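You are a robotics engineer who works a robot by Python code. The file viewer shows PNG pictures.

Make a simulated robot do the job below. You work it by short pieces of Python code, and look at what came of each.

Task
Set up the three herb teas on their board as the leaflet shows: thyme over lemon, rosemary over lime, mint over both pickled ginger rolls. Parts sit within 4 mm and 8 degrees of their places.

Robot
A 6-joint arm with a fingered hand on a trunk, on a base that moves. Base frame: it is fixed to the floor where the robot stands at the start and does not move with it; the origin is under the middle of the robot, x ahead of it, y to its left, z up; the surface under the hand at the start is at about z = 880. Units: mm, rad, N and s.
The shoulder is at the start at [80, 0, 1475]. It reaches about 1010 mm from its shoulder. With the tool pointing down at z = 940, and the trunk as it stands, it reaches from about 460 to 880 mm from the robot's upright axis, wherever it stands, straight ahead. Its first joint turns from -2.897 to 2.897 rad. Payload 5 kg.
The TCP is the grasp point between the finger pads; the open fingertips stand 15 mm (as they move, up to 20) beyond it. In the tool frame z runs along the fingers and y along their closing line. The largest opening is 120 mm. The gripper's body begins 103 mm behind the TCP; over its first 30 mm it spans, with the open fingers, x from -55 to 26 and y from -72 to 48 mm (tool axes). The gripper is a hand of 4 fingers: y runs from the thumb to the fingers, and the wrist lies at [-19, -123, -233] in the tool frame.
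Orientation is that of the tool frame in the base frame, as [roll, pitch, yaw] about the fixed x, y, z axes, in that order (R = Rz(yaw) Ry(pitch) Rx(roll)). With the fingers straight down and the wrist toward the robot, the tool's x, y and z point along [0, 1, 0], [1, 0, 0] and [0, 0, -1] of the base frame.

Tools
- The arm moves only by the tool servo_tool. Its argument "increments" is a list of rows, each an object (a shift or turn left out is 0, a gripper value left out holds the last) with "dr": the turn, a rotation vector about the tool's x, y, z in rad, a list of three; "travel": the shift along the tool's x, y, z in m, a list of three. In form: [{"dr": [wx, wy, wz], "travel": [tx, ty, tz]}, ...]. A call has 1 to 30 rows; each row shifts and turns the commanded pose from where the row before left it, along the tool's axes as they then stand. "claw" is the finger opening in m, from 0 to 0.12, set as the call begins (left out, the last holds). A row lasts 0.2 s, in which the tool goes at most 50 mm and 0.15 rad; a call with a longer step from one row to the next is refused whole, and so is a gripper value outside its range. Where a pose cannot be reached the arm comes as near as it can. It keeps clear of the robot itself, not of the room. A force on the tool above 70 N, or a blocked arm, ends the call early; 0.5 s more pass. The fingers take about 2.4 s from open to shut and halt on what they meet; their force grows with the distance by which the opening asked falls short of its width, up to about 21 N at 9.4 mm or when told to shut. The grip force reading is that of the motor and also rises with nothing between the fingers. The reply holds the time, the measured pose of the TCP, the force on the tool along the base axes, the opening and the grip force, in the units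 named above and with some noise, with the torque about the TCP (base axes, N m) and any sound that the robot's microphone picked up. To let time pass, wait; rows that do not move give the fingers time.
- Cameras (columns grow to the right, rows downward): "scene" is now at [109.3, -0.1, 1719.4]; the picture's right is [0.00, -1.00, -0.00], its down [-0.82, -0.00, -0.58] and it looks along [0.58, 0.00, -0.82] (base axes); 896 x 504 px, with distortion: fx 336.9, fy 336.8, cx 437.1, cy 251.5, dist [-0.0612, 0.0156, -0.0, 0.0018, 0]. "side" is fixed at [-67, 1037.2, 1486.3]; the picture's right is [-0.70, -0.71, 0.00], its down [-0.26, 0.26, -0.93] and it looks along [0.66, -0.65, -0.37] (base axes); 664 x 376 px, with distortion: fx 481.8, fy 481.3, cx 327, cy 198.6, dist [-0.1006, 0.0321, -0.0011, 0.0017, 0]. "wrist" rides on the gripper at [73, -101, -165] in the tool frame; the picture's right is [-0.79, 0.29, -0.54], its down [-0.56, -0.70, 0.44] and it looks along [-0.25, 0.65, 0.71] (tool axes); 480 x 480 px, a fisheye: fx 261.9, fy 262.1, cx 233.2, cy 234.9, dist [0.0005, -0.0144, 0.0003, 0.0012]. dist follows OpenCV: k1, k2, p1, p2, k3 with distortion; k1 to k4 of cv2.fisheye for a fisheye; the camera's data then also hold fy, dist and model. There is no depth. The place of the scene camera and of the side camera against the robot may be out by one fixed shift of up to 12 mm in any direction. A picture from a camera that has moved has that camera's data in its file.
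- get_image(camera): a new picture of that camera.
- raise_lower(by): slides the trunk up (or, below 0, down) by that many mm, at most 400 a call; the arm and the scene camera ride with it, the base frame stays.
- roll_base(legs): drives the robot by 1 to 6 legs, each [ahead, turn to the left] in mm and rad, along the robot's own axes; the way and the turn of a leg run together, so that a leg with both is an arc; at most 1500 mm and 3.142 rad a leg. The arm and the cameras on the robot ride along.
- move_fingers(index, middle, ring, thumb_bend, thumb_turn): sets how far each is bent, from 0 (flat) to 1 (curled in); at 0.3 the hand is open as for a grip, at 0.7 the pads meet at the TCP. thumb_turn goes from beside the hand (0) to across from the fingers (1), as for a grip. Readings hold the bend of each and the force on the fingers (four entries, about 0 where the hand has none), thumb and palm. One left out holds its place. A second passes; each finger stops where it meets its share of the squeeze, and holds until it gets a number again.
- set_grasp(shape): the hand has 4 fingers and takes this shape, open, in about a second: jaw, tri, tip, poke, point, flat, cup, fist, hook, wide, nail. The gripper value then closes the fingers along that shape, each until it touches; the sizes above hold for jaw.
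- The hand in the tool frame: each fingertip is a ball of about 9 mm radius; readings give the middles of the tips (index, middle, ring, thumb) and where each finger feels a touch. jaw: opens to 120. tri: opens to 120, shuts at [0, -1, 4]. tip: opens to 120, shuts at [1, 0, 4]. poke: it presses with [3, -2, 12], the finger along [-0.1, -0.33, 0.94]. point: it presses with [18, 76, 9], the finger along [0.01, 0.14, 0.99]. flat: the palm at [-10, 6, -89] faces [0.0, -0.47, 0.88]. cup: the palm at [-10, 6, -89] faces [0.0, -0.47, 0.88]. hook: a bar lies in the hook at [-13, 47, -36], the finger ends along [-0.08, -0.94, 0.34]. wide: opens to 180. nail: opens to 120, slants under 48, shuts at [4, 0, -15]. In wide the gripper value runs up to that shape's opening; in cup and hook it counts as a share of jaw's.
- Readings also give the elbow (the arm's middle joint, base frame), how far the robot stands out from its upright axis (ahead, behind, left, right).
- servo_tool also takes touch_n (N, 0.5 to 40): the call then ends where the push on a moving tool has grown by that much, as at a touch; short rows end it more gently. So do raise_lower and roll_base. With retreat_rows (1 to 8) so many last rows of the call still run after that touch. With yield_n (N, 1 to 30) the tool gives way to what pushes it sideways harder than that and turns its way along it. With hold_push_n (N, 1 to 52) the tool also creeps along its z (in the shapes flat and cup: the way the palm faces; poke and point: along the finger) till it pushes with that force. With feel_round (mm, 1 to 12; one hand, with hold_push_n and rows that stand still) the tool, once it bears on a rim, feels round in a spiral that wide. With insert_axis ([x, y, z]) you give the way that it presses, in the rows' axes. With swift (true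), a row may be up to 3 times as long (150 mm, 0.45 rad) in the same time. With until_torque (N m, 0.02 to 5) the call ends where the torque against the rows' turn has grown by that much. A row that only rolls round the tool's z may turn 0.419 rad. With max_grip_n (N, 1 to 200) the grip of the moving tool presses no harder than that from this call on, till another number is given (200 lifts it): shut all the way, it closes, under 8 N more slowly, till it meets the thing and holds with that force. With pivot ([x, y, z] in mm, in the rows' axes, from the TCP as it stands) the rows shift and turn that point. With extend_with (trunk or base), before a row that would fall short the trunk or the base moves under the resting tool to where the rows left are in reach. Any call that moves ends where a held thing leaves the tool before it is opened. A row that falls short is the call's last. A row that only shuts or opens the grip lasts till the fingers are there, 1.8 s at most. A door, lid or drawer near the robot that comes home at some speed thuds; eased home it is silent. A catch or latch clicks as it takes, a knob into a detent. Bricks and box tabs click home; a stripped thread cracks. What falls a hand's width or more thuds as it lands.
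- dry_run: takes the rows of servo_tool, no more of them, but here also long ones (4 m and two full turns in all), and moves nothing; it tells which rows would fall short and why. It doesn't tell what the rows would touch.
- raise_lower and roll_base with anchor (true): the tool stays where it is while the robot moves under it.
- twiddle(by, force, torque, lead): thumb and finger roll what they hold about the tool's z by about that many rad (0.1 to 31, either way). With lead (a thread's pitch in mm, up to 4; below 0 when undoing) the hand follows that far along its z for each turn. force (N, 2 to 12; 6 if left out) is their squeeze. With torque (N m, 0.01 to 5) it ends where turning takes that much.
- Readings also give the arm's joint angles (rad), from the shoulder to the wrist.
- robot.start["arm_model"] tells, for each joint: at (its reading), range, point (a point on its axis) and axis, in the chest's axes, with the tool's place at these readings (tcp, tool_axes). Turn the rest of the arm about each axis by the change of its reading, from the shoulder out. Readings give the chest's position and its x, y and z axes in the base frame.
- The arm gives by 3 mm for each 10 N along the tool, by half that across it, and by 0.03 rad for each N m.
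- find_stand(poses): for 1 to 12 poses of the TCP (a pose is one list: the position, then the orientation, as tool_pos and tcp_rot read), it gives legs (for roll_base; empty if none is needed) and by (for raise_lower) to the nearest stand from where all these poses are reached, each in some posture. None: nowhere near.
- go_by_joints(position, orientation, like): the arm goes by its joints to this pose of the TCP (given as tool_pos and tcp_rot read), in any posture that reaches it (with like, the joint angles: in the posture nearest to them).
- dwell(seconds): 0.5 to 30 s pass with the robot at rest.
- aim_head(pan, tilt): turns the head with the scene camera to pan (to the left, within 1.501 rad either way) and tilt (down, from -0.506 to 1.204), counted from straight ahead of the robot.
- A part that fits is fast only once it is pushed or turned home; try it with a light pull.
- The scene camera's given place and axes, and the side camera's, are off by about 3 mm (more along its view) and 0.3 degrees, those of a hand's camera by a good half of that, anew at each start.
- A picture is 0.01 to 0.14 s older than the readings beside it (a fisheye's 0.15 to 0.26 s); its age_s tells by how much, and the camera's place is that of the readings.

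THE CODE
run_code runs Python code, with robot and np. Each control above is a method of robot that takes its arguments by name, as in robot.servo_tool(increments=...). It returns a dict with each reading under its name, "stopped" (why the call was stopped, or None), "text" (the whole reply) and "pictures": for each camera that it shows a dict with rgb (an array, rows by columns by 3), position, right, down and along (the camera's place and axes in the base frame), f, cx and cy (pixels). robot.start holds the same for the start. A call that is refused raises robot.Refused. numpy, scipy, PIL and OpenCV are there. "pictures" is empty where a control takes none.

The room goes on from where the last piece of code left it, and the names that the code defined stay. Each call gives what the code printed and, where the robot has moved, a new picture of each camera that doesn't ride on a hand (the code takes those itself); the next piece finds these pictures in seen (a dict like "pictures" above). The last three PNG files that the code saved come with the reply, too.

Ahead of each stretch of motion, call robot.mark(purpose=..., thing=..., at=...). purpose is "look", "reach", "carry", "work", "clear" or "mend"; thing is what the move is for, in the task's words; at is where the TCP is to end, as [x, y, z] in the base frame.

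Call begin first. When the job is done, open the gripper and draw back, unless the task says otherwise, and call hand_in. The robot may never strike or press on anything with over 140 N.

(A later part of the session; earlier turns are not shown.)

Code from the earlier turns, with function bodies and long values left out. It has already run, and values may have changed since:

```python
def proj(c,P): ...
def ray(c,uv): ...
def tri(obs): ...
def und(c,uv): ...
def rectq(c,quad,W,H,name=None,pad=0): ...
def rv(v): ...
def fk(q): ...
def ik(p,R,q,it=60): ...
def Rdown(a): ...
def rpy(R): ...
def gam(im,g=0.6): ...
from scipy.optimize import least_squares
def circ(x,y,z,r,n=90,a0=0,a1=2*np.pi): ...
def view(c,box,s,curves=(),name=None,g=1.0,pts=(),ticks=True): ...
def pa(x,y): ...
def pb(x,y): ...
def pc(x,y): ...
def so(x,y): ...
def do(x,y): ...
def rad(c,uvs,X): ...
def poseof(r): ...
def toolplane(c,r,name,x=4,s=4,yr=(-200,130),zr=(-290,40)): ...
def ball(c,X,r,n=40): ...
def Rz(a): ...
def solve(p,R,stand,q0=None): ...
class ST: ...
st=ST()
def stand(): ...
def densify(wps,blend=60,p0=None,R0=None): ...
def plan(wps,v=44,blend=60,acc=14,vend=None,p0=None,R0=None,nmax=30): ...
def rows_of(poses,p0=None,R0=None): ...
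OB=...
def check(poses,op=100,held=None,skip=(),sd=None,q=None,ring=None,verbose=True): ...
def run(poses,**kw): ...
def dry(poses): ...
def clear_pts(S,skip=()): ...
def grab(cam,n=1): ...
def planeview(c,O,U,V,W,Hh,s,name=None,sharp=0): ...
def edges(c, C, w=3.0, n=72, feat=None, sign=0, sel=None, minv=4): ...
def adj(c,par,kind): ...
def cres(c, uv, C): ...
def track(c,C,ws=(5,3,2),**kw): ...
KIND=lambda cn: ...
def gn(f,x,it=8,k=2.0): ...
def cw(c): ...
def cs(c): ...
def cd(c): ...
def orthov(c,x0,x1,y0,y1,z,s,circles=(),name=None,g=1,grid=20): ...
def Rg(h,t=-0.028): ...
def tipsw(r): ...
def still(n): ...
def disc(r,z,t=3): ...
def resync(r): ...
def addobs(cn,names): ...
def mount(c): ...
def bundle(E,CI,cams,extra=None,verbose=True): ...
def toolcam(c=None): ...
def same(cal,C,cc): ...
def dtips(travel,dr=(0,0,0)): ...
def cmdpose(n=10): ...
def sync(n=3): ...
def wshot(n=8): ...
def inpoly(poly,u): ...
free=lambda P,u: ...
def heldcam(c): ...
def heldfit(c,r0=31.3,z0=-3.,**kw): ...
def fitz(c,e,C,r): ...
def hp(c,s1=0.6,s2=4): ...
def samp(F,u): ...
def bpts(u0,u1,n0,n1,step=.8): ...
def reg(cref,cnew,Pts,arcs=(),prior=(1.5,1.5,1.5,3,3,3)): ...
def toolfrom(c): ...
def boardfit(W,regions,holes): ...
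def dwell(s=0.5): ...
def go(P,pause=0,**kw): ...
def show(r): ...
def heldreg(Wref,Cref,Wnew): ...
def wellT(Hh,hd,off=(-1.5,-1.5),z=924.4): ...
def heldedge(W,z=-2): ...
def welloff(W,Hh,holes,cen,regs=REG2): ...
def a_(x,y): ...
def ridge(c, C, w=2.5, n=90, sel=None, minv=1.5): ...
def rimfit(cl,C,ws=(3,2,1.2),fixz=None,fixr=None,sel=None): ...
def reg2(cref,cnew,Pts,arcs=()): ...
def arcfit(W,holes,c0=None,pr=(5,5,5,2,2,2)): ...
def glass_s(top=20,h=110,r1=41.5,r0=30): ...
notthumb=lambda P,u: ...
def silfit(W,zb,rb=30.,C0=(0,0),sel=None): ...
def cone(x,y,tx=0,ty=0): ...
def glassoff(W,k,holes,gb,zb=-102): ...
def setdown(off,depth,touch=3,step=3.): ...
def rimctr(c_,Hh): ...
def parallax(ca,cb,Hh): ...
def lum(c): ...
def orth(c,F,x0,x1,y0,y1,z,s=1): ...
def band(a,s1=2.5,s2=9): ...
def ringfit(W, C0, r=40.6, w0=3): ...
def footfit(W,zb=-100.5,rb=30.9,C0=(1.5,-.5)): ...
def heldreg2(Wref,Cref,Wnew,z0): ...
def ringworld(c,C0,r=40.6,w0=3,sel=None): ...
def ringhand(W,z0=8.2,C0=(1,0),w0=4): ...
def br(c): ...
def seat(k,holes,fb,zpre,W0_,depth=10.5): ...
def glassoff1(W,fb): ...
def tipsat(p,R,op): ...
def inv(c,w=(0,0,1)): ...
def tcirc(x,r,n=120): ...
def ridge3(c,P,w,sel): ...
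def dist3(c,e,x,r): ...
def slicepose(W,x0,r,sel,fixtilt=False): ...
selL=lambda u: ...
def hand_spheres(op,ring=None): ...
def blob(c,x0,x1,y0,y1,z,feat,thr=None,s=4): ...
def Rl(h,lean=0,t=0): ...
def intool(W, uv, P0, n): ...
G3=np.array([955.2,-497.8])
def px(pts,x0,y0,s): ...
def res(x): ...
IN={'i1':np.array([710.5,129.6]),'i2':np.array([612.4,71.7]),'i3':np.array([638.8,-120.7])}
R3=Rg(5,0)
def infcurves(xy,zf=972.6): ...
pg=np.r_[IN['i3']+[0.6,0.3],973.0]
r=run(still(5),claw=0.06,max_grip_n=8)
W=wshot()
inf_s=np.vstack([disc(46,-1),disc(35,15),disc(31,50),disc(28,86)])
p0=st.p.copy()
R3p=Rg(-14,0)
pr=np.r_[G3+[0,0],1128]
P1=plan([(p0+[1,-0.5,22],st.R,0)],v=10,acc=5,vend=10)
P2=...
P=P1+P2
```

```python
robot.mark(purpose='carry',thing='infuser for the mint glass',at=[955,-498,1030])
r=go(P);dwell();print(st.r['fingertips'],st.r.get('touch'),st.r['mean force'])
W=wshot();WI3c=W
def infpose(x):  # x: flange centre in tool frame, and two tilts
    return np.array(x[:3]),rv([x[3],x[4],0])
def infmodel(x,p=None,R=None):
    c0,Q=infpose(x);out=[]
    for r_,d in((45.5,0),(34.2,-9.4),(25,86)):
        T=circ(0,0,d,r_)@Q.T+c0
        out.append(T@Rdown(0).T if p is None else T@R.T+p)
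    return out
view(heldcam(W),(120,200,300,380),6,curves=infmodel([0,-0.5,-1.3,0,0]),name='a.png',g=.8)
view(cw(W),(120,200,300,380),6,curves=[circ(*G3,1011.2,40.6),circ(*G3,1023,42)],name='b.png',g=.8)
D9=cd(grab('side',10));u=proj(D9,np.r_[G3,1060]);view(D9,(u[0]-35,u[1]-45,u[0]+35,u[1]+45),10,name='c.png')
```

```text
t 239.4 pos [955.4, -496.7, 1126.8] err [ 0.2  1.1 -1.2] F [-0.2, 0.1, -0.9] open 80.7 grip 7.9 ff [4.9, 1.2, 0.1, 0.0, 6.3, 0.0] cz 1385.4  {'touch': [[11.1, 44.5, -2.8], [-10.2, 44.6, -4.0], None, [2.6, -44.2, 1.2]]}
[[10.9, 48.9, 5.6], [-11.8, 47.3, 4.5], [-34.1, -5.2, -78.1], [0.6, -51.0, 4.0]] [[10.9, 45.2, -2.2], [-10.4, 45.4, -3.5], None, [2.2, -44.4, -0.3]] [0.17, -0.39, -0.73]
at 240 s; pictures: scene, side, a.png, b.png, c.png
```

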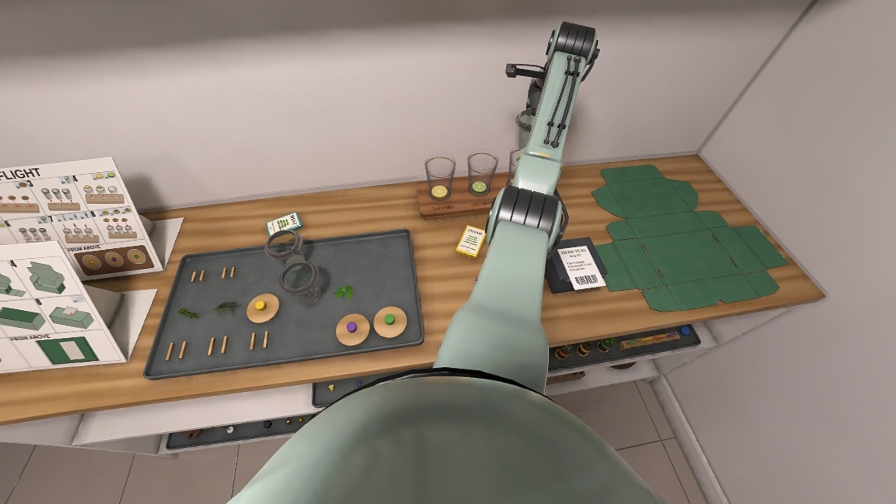

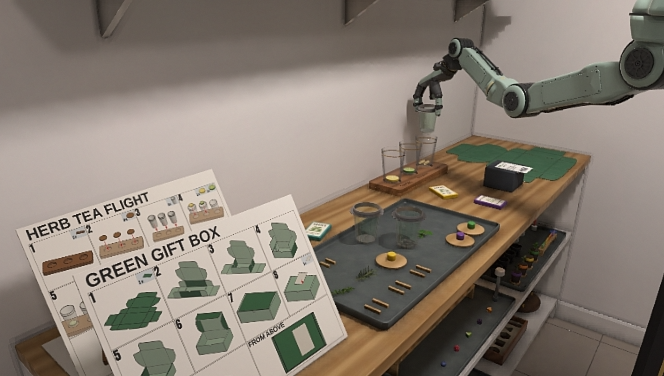

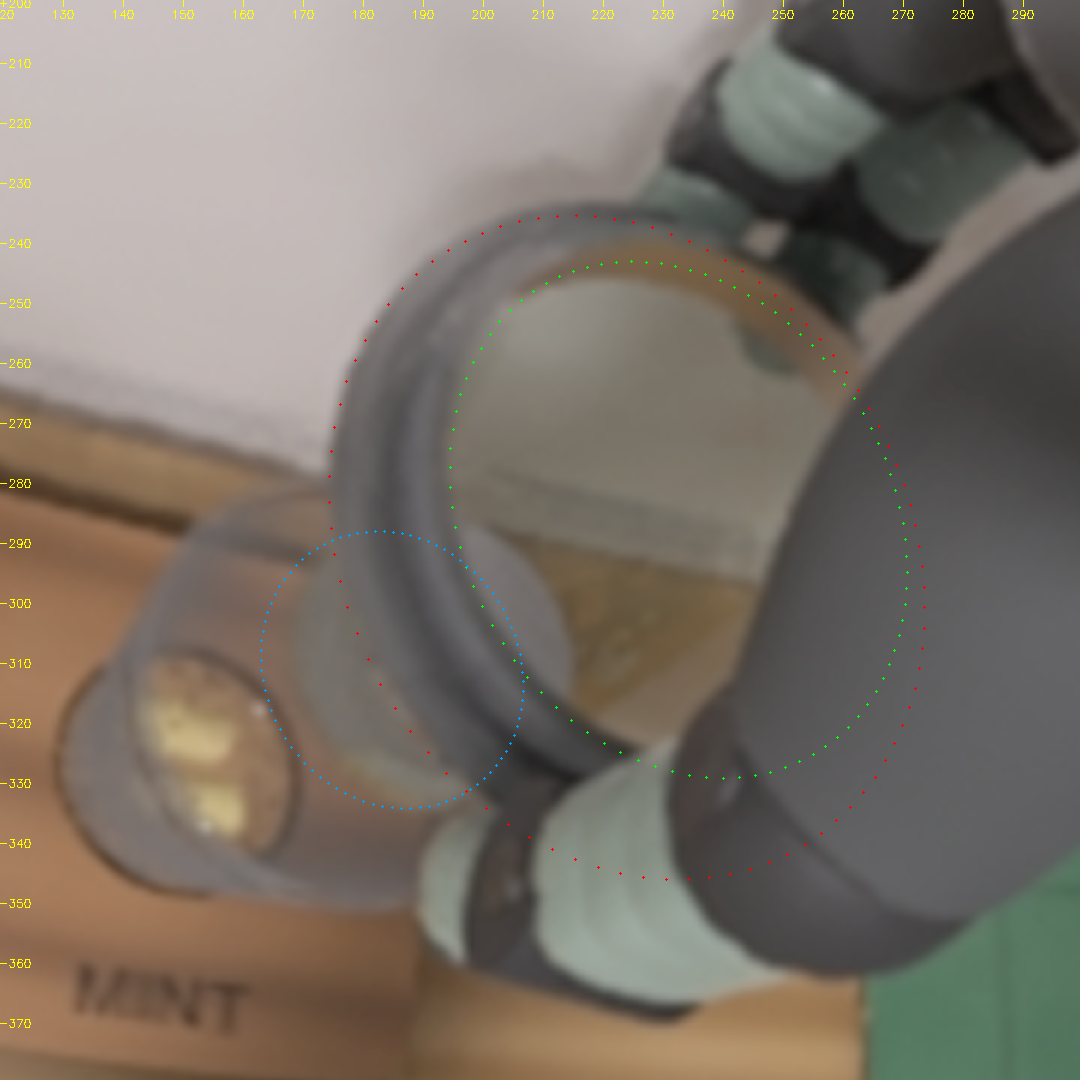

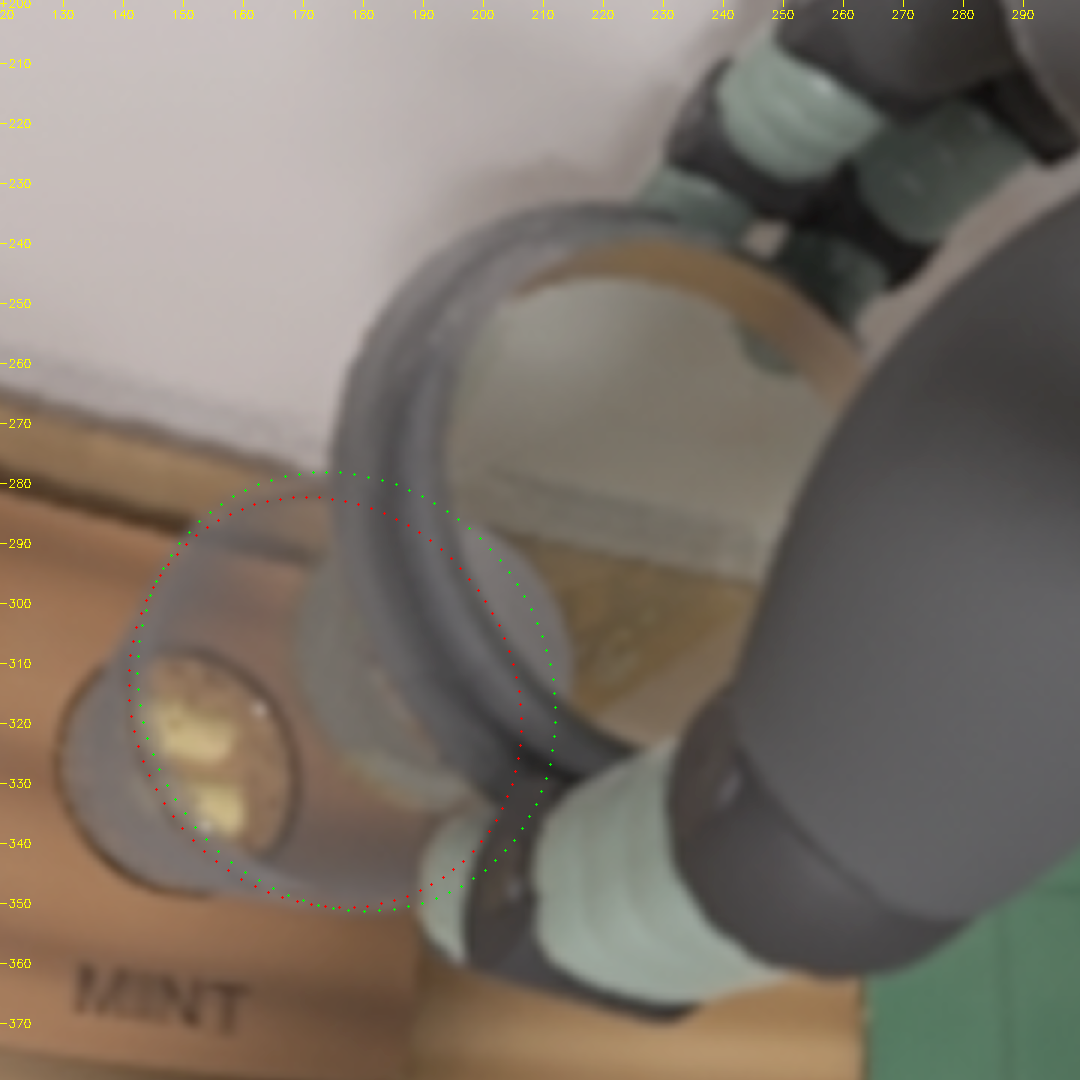

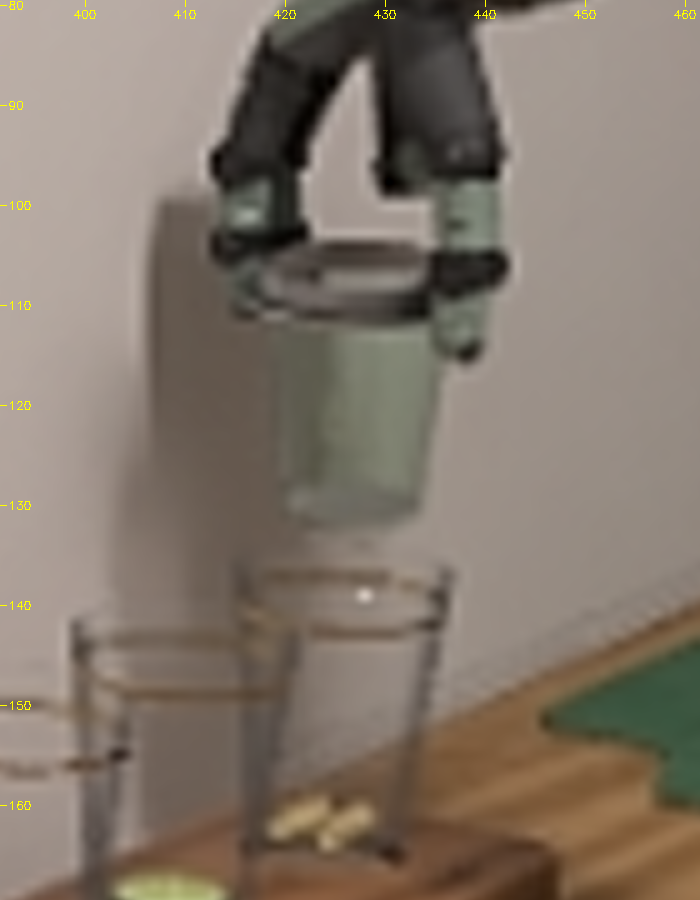

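```python
def inffit(W,fl,tp,bt,touch=None):
    h=heldcam(W);R0=Rdown(0);o=R0.T@np.array(h['position'])
    rays=[ray(h,u)@R0 for u in(fl,tp,bt)]
    def res(x):
        c0,Q=infpose(x);n=Q[:,2];out=[]
        for d,(r_,dz) in zip(rays,((45.5,0),(34.2,-9.4),(25,86))):
            cc=c0+n*dz;t=((cc-o)@n)/(d@n);X=o+d*t[:,None];out+=list(np.linalg.norm(X-cc,axis=1)-r_)
        if touch is not None:
            for T in touch:
                v=np.array(T)-c0;out+=[(v@n-1.2)/1.0,(np.linalg.norm(v-n*(v@n))-45.3)/1.0]
        return np.array(out)
    s=least_squares(res,[0,0,-1,0,0],loss='soft_l1',f_scale=.7);print('fit',s.x[:3].round(1),np.rad2deg(s.x[3:]).round(1),np.std(s.fun).round(2));return s.x
fl=px([(590,203),(520,212),(450,250),(390,310),(350,380),(332,470),(335,550)],120,200,6)
tp=px([(660,240),(750,258),(820,308),(448,450),(460,540),(520,660),(600,728)],120,200,6)
bt=px([(297,640),(305,590),(325,735),(380,785),(450,802),(480,527),(530,565),(565,630),(573,690)],120,200,6)
x1=inffit(W,fl,tp,bt);x2=inffit(W,fl,tp,bt,[[11,44.8,-2.5],[-10.3,45,-3.7],[2.3,-44.3,0.5]])
view(heldcam(W),(120,200,300,380),6,curves=infmodel(x2),name='a.png',g=.8)
```

```text
fit [ 0.8 -2.8 -9.4] [-3.1 -3. ] 0.55
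fit [-0.1  1.1 -3.3] [-2.4 -3.7] 0.68
at 240 s; pictures: a.png
```

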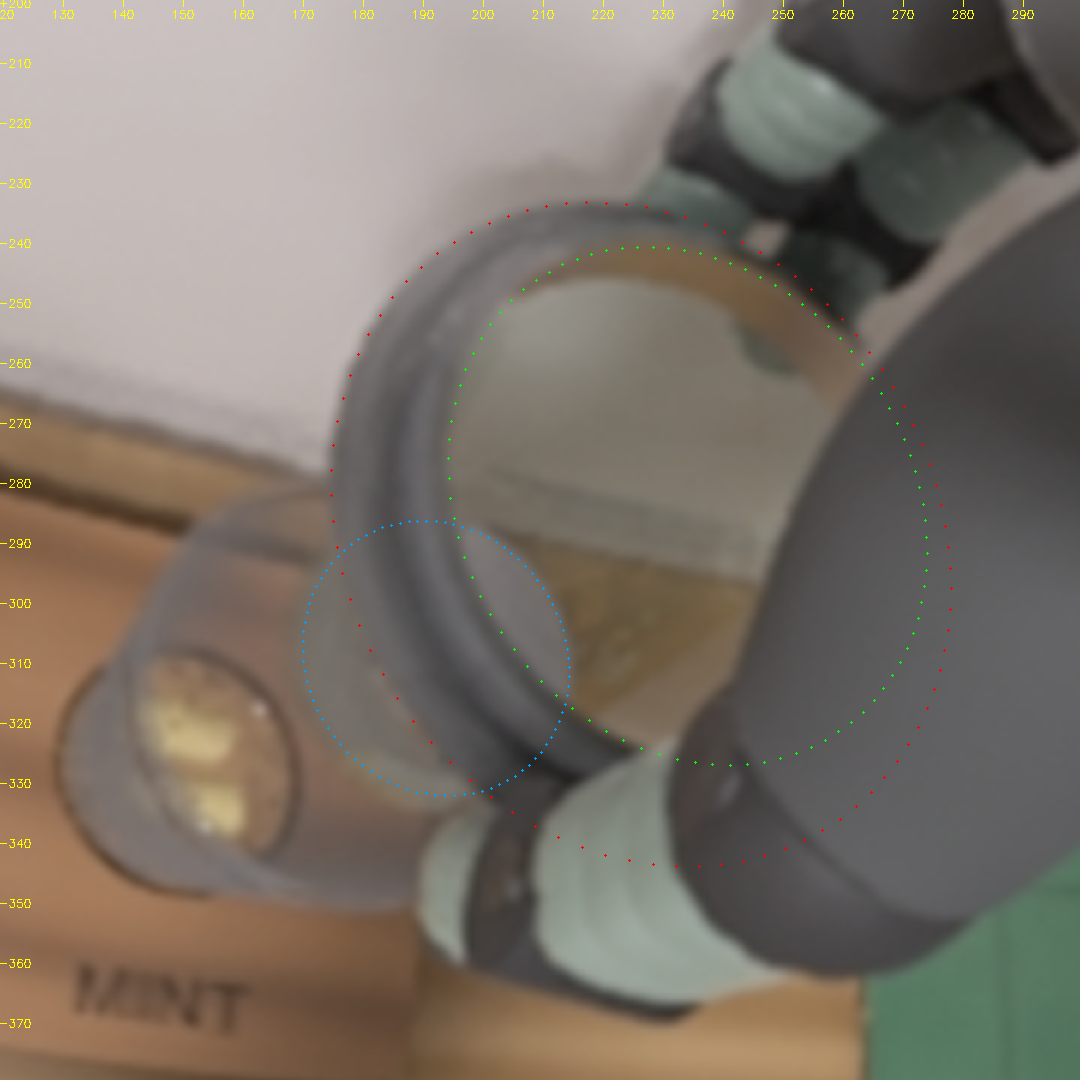

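```python
c0,Q=infpose(x2)
def infTCP(xy,zf,h,x):
    c0,Q=infpose(x);R=Rg(h,0)@Q.T;return np.r_[xy,zf]-R@c0,R
pa,Ra=infTCP(G3,1108,-14,x2);pb,Rb=infTCP(G3,1043,-14,x2);print(pa,pb)
P=plan([(pa,Ra,10),(pb,Rb,0)],v=18,acc=8,vend=5);check(P,84,skip=('G3',))
r=go(P,pause=1)
W=wshot();WI3d=W
view(cw(W),(120,200,300,380),6,curves=[circ(*G3,1011.2,40.6),circ(*G3,1023,42)]+infmodel(x2,*toolfrom(cw(W))),name='a.png',g=.8)
D9=cd(grab('side',10));u=proj(D9,np.r_[G3,1000]);view(D9,(u[0]-35,u[1]-45,u[0]+35,u[1]+35),10,name='c.png')
```

```text
[ 954.1 -497.2 1104.8] [ 954.1 -497.2 1039.8]
8 rows; ik err 0.0 q4 0.76..0.90 q6 -1.39..-1.25 q2min 1.07 dqmax 0.05 | near: {'hand-wall': (16, 7)}
t 241.7 pos [954.5, -498.1, 1039.4] err [ 0.4 -0.9 -0.4] F [0.1, -0.6, -0.6] open 80.5 grip 7.8 ff [5.0, 1.0, 0.0, 0.0, 6.2, 0.0] cz 1385.4  {'touch': [[10.7, 44.8, -2.3], [-10.4, 44.8, -3.7], None, [2.1, -44.0, -0.3]]}
at 242 s; pictures: scene, side, a.png, c.png
```

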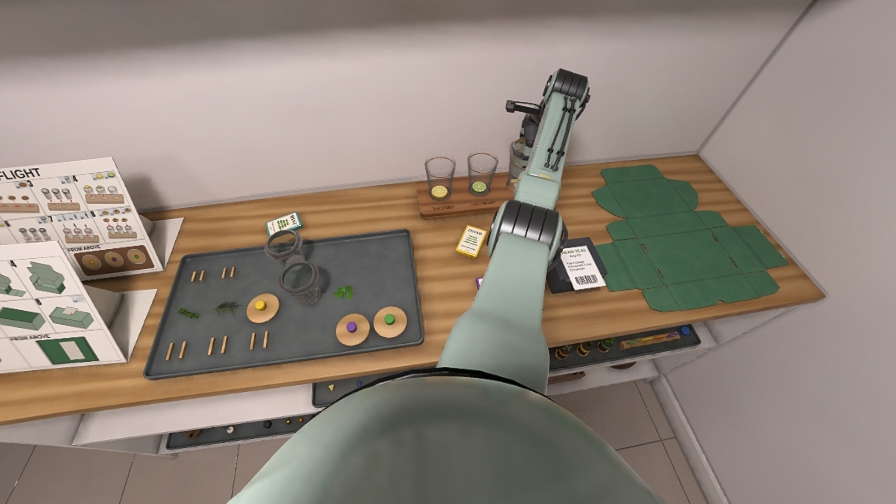

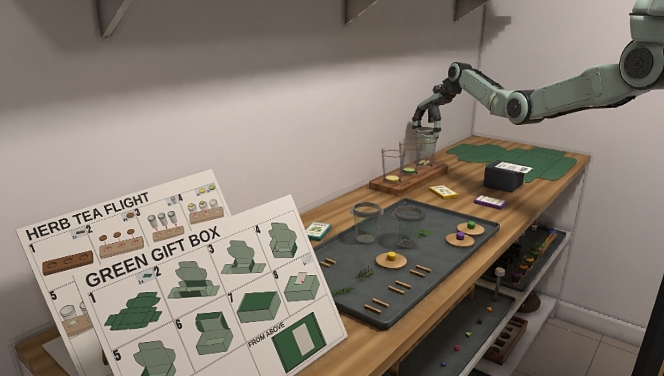

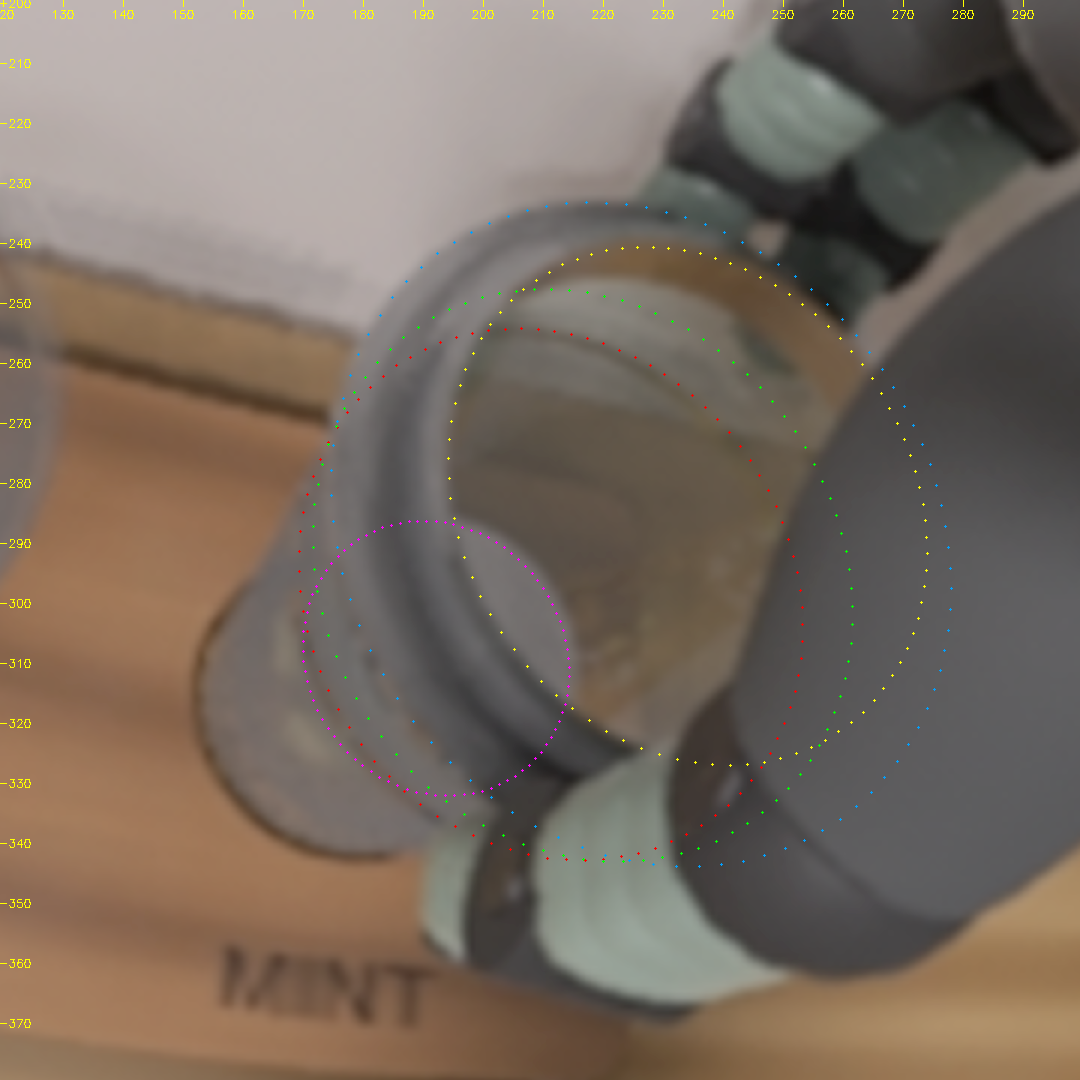

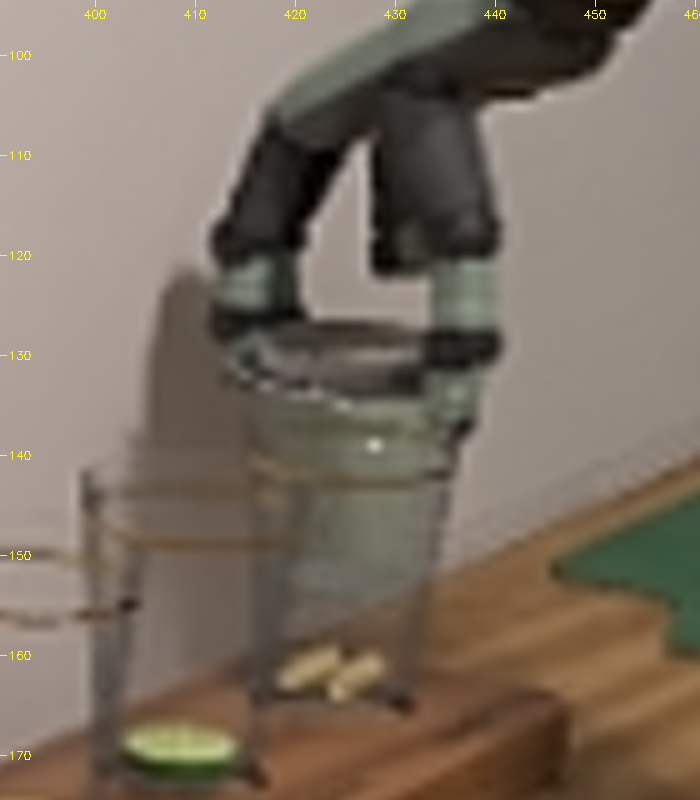

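```python
r=setdown([-0.5,0],20,touch=1.5,step=2.5)
dwell();print(st.r['mean force'],st.r.get('touch'),st.r['finger forces'],st.p)
W=wshot();WI3e=W
view(cw(W),(120,200,300,380),6,curves=[circ(*G3,1011.2,40.6)],name='a.png',g=.8)
D9=cd(grab('side',10));u=proj(D9,np.r_[G3,1000]);view(D9,(u[0]-35,u[1]-45,u[0]+35,u[1]+35),10,name='c.png')
```

```text
t 242.9 pos [955.5, -497.7, 1036.7] err [ 0.9 -0.5 16.9] F [0.5, 0.1, -0.7] open 80.3 grip 8.2 ff [4.8, 1.3, 0.0, 0.0, 6.3, 0.0] cz 1385.4 STOP stopped in row 4: the force on the tool changed by as much as was asked; the commanded pose now lies on the row's line, as far along as the tool got {'touch': [[10.9, 44.7, -2.9], [-9.9, 44.5, 0.5], None, [3.0, -44.5, -0.2]], 'stopped in row 4': "the force on the tool changed by as much as was asked; the commanded pose now lies on the row's line, as far along as the tool got"}
sync [-1.   0.4  0.5] [ 0.4 -0.2  0.8]
[0.38, 0.0, -0.92] [[11.3, 44.4, -2.8], [-9.6, 44.5, -2.7], None, [2.2, -44.2, 0.2]] [4.9, 1.2, 0.1, 0.0, 6.2, 0.0] [ 954.5 -497.3 1037.2]
at 243 s; pictures: scene, side, a.png, c.png
```

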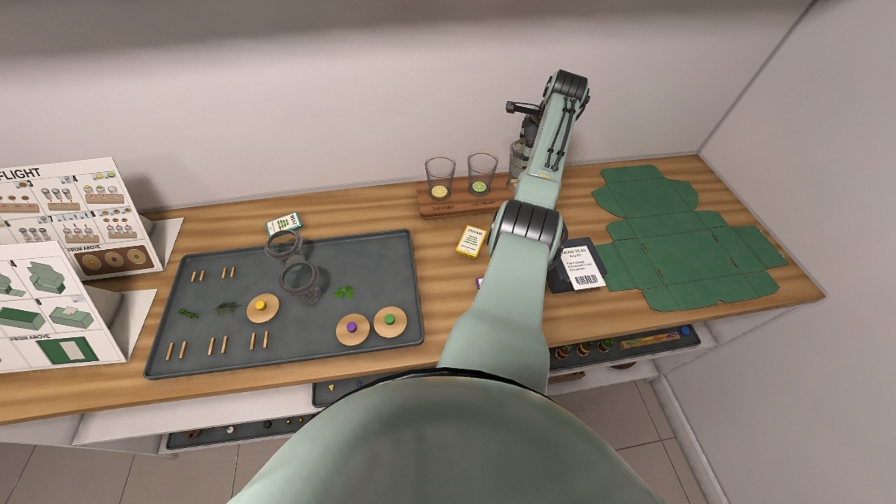

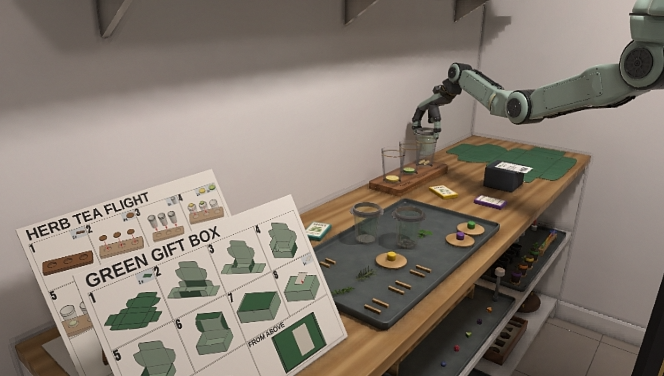

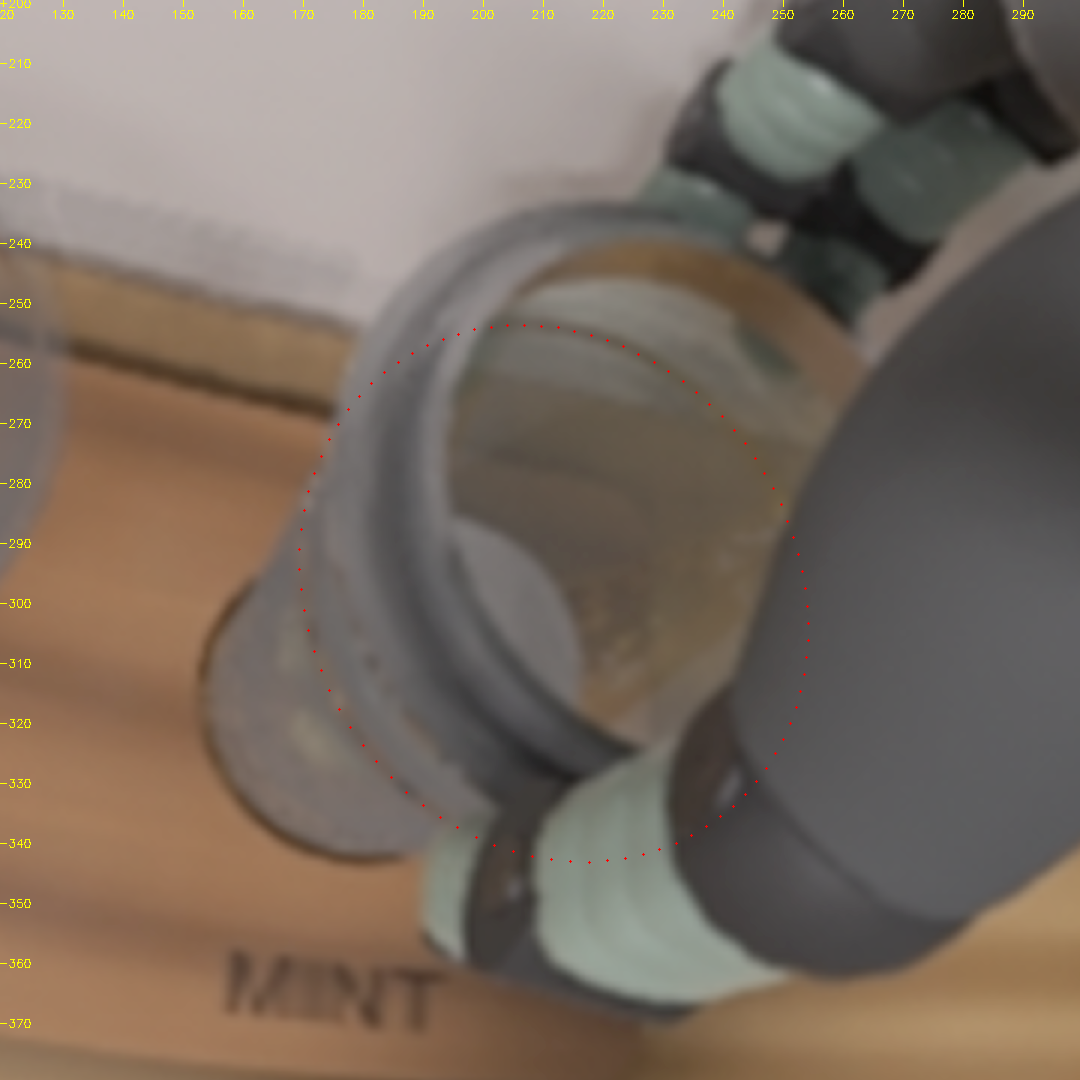

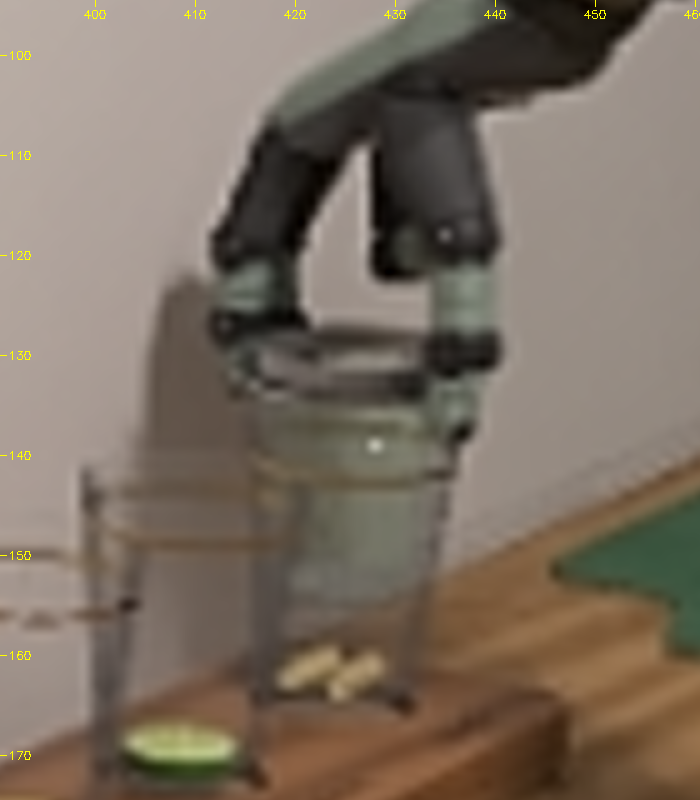

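```python
r=run(still(3),claw=0.0845);print(r['fingertips'])
W=wshot(4)
view(cw(W),(120,200,300,380),6,curves=[circ(*G3,1011.2,40.6)],name='a.png',g=.8)
D9=cd(grab('side',10));u=proj(D9,np.r_[G3,1000]);view(D9,(u[0]-35,u[1]-45,u[0]+35,u[1]+35),10,name='c.png')
```

```text
t 244.6 pos [954.6, -498.1, 1037.1] err [ 0.1 -0.8 -0.1] F [0.3, -0.5, 0.2] open 83.4 grip 0.1 ff [0.1, 0.6, 0.0, 0.0, 0.0, 0.1] cz 1385.4  {'mean force': [0.24, 0.03, -0.59], 'touch': [None, [-8.7, 42.1, 3.1], None, None]}
[[11.9, 51.1, 5.6], [-10.9, 50.0, 3.8], [-34.1, -5.2, -78.1], [0.4, -53.5, 2.7]]
at 245 s; pictures: scene, side, a.png, c.png
```

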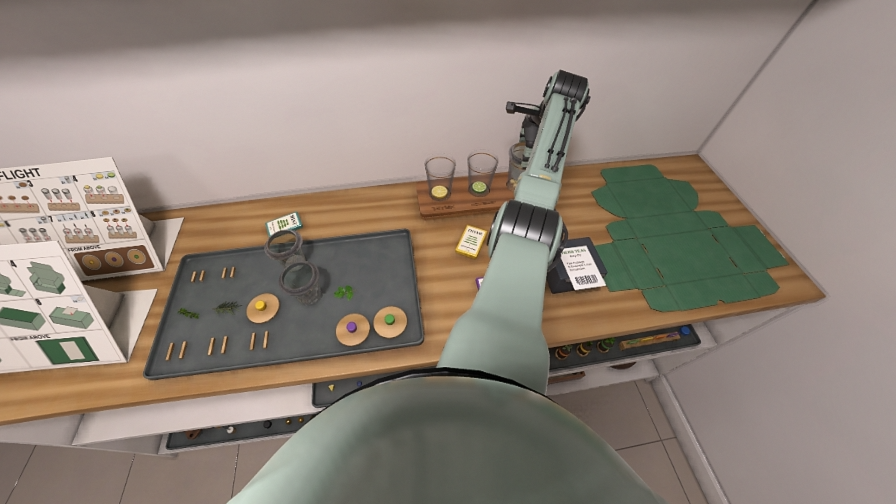

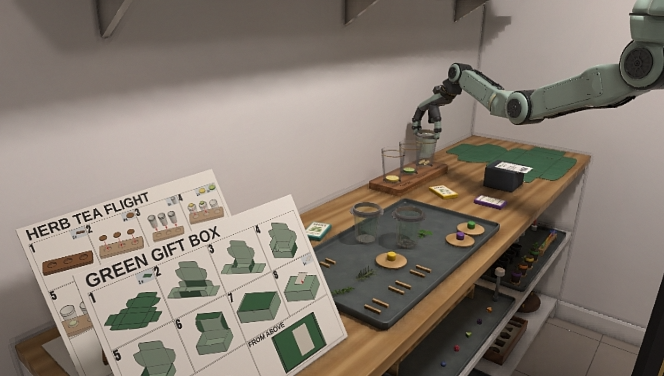

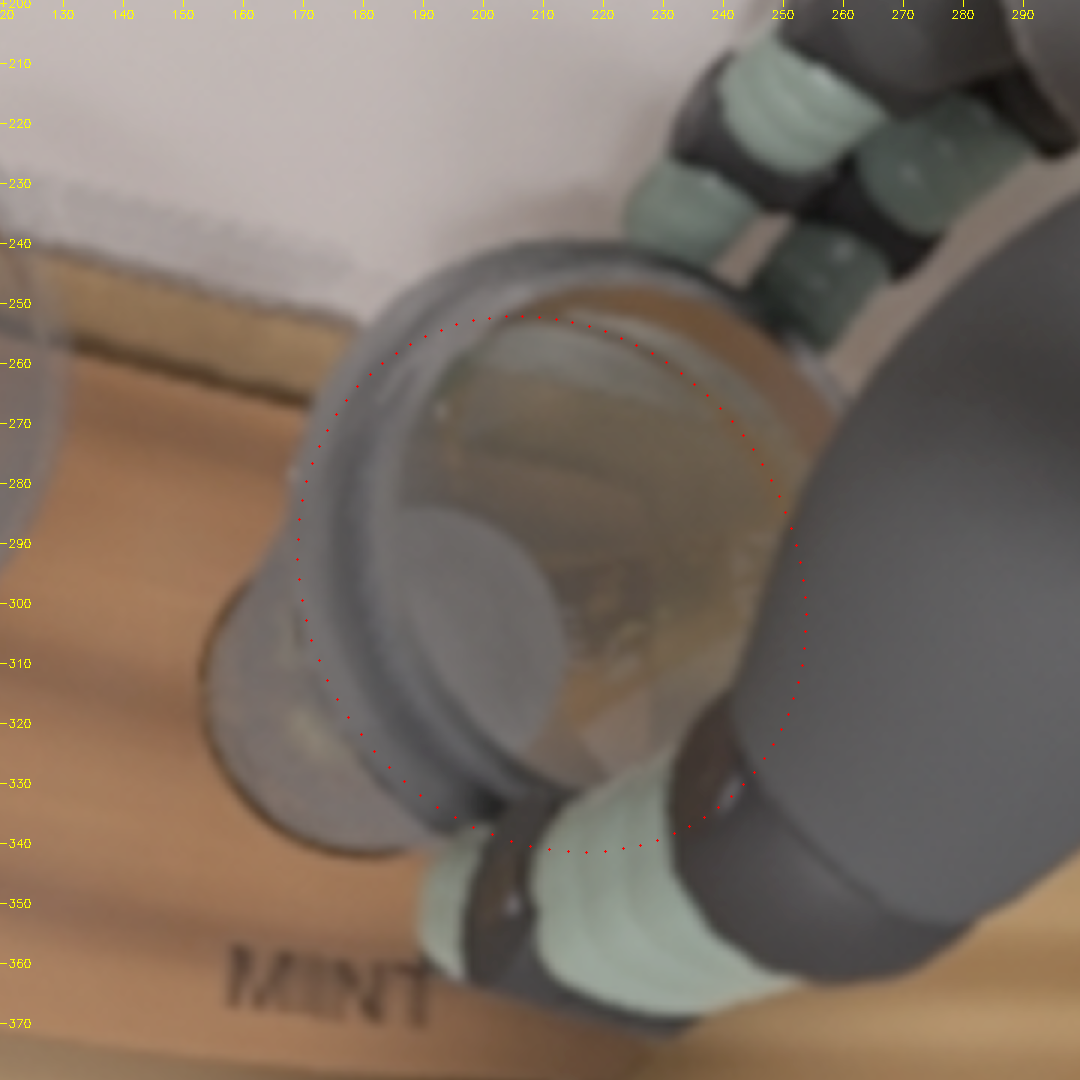

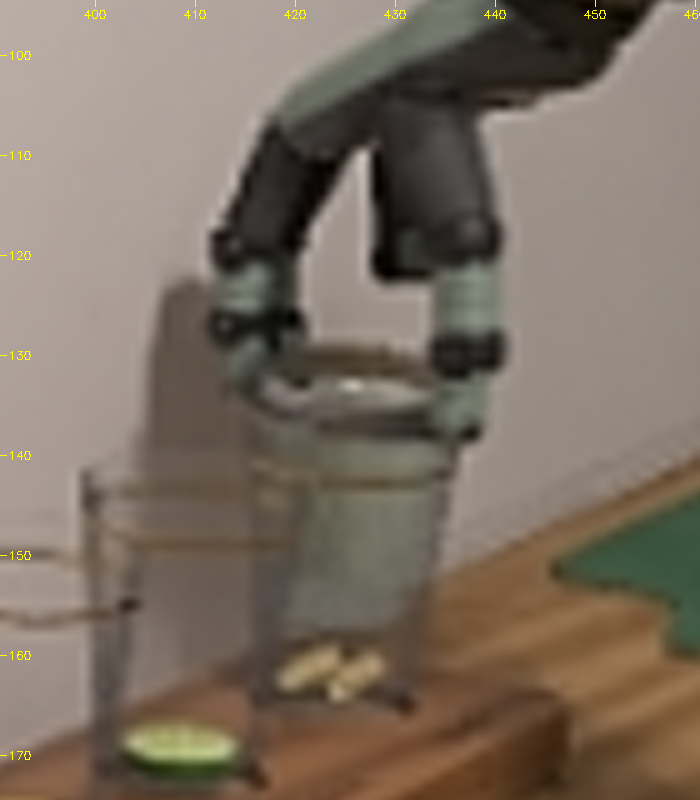

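```python
robot.mark(purpose='clear',thing='infuser for the mint glass',at=list(st.p))
r=run(still(3),claw=0.104);print(r['fingertips'])
dwell()
W=wshot();WI3f=W
def infw(xy,zf=1024.7): return [circ(*xy,zf,45.5),circ(*xy,zf+9.4,34.2),circ(*xy,zf-86,25)]
view(cw(W),(120,200,300,380),6,curves=[circ(*G3,1011.2,40.6)]+infw(G3),name='a.png',g=.8)
D9=cd(grab('side',10));u=proj(D9,np.r_[G3,1000]);view(D9,(u[0]-35,u[1]-45,u[0]+35,u[1]+35),10,name='c.png')
```

```text
t 245.8 pos [954.4, -497.9, 1037.5] err [-0.1 -0.6  0.3] F [0.0, 0.5, 0.0] open 103.4 grip 0.0 ff [0.0, 0.1, 0.0, 0.0, 0.1, 0.1] cz 1385.4  {'mean force': [0.07, -0.06, -0.09]}
[[11.5, 60.8, 4.4], [-10.9, 62.0, 3.7], [-33.9, -7.8, -64.9], [0.1, -62.2, 2.9]]
at 246 s; pictures: scene, side, a.png, c.png
```

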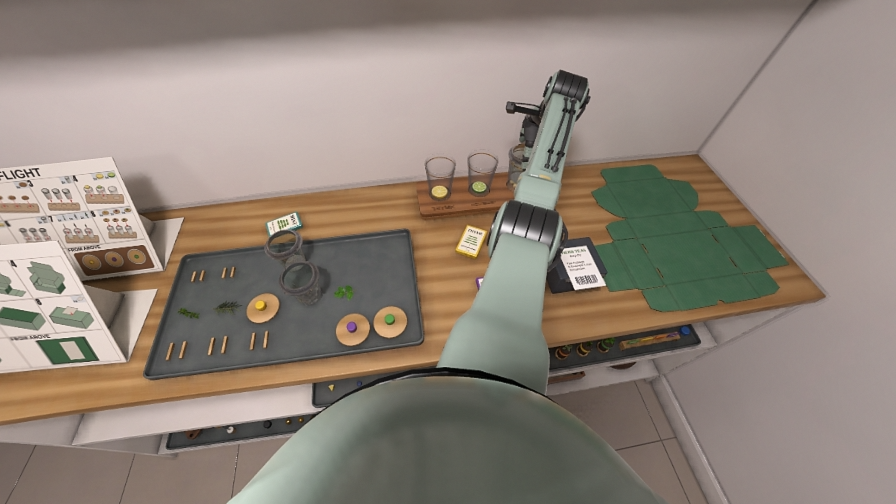

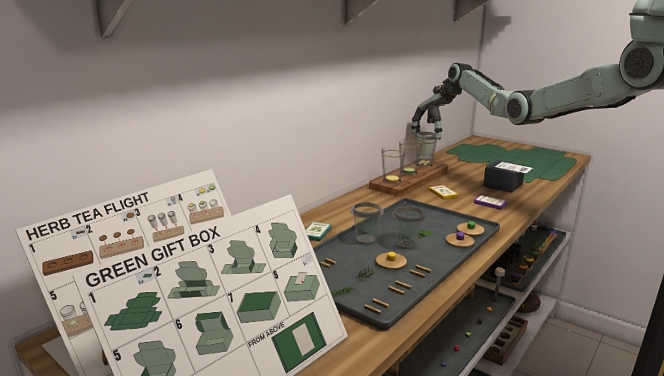

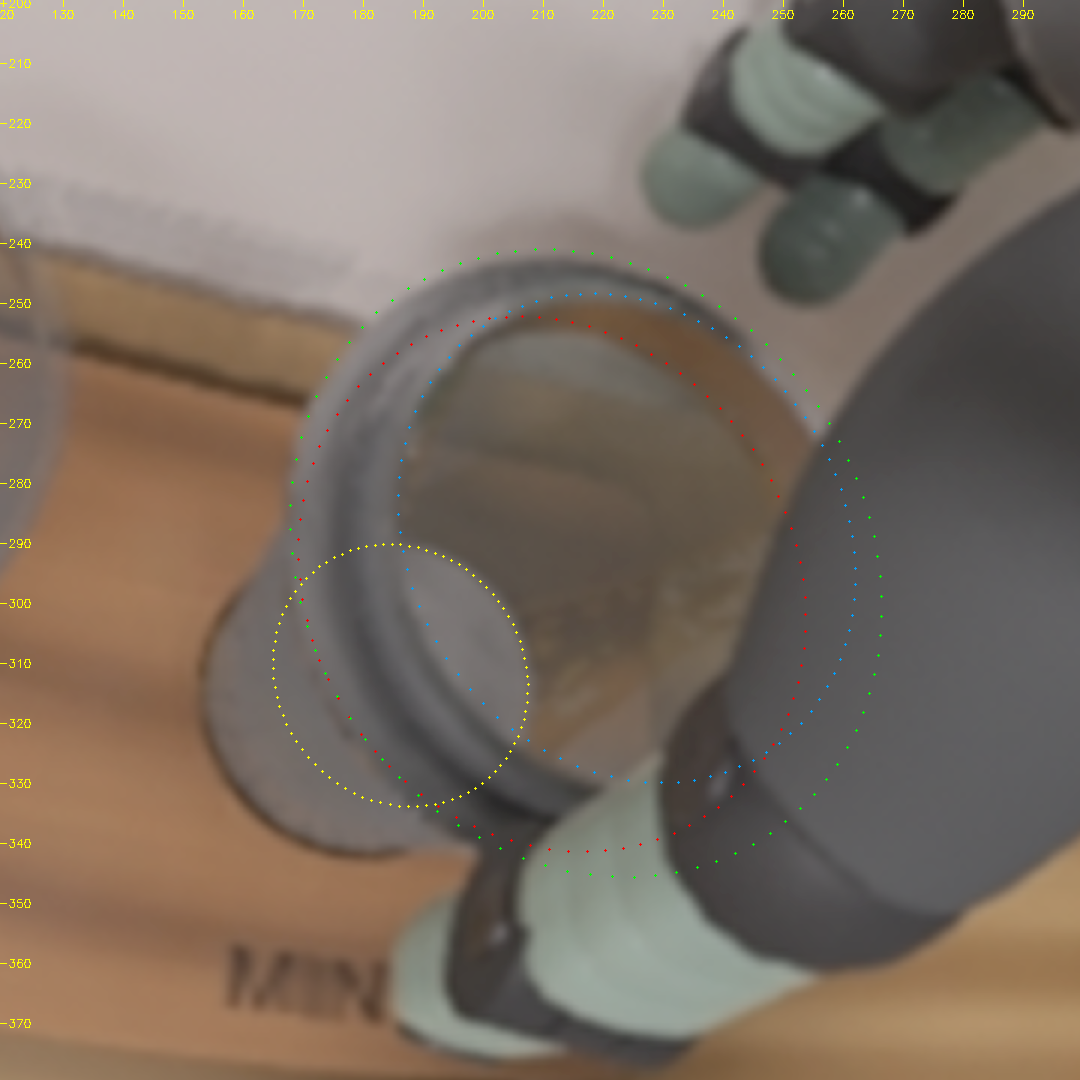

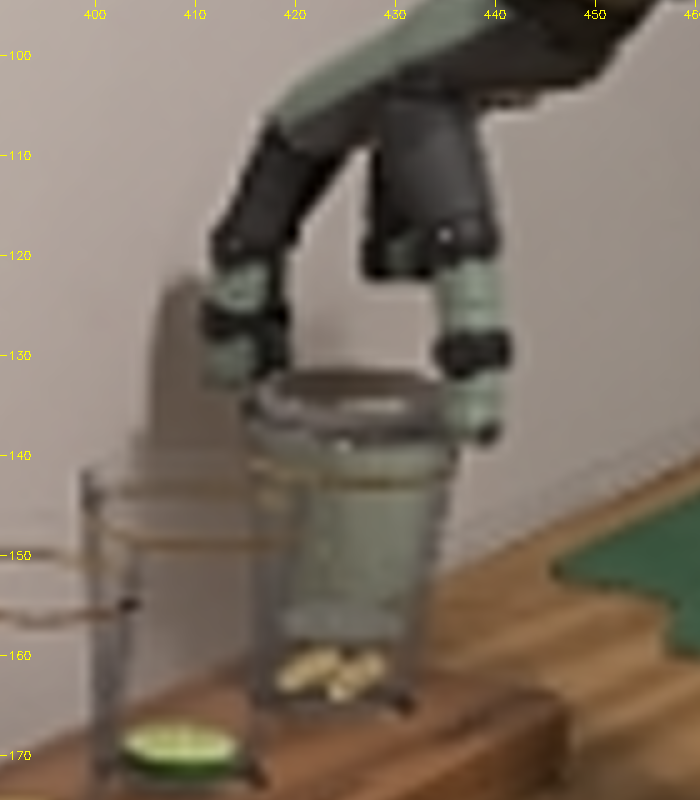

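```python
OB['G3']=(954,-498,46,1035)
p0=st.p.copy()
R2=Rg(-12,0);ph=np.r_[IN['i2']+[0.5,0],1014]
P=plan([(p0+[-3,2,42],Rg(-14,0),22),(np.array([800,-230,1072]),Rg(-13,0),80),(ph+[14,-24,28],R2,25),(ph,R2,0)],v=44,acc=12,vend=8)
q=check(P,106);print([p.round(0) for p,R in P])
check([(ph-[0,0,38],R2)],106,skip=('i2',),q=q)
```

```text
20 rows; ik err 0.0 q4 0.81..2.12 q6 -2.00..-1.27 q2min 0.36 dqmax 0.19 | near: {'hand-i1': (26, 19), 'hand-i2': (22, 19), 'hand-G3': (8, 0), 'hand-G1': (33, 7), 'hand-wall': (12, 0)}
[array([ 954., -497., 1049.]), array([ 950., -493., 1072.]), array([ 933., -463., 1078.]), array([ 911., -425., 1077.]), array([ 890., -387., 1076.]), array([ 868., -349., 1075.]), array([ 846., -311., 1074.]), array([ 824., -273., 1073.]), array([ 802., -235., 1071.]), array([ 779., -197., 1068.]), array([ 756., -160., 1064.]), array([ 733., -123., 1060.]), array([ 710.,  -86., 1056.]), array([ 687.,  -49., 1052.]), array([ 664.,  -12., 1048.]), array([ 644.,   20., 1045.]), array([ 629.,   44., 1039.]), array([ 620.,   60., 1027.]), array([ 615.,   68., 1018.]), array([ 613.,   72., 1014.])]
1 rows; ik err 0.0 q4 2.01..2.01 q6 -1.87..-1.87 q2min 0.30 dqmax 0.00 | near: {'hand-i1': (14, 0)}
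at 246 s; pictures: none, as the robot has not moved
```

```python
P=plan([(p0+[-3,2,42],Rg(-14,0),22),(np.array([810,-200,1066]),Rg(-11,0),80),(ph+[28,-28,18],Rg(-9,0),25),(ph,R2,0)],v=44,acc=12,vend=8)
q=check(P,106)
robot.mark(purpose='reach',thing='infuser for the rosemary glass',at=[613,72,976])
r=go(P,pause=1)
W=wshot();WI2=W
view(cw(W),(100,170,340,400),4.5,curves=infcurves(IN['i2']),name='a.png',g=.8)
```

```text
20 rows; ik err 0.0 q4 0.81..2.08 q6 -1.96..-1.27 q2min 0.36 dqmax 0.18 | near: {'hand-i1': (26, 19), 'hand-i2': (22, 19), 'hand-G3': (8, 0), 'hand-G2': (33, 5), 'hand-G1': (28, 8), 'hand-wall': (12, 0)}
t 250.8 pos [613.5, 73.8, 1012.4] err [ 0.6  2.1 -1.6] F [-0.5, 0.1, -0.4] open 103.1 grip 0.2 ff [0.0, 0.0, 0.0, 0.0, 0.1, 0.1] cz 1385.4
at 251 s; pictures: scene, side, a.png
```

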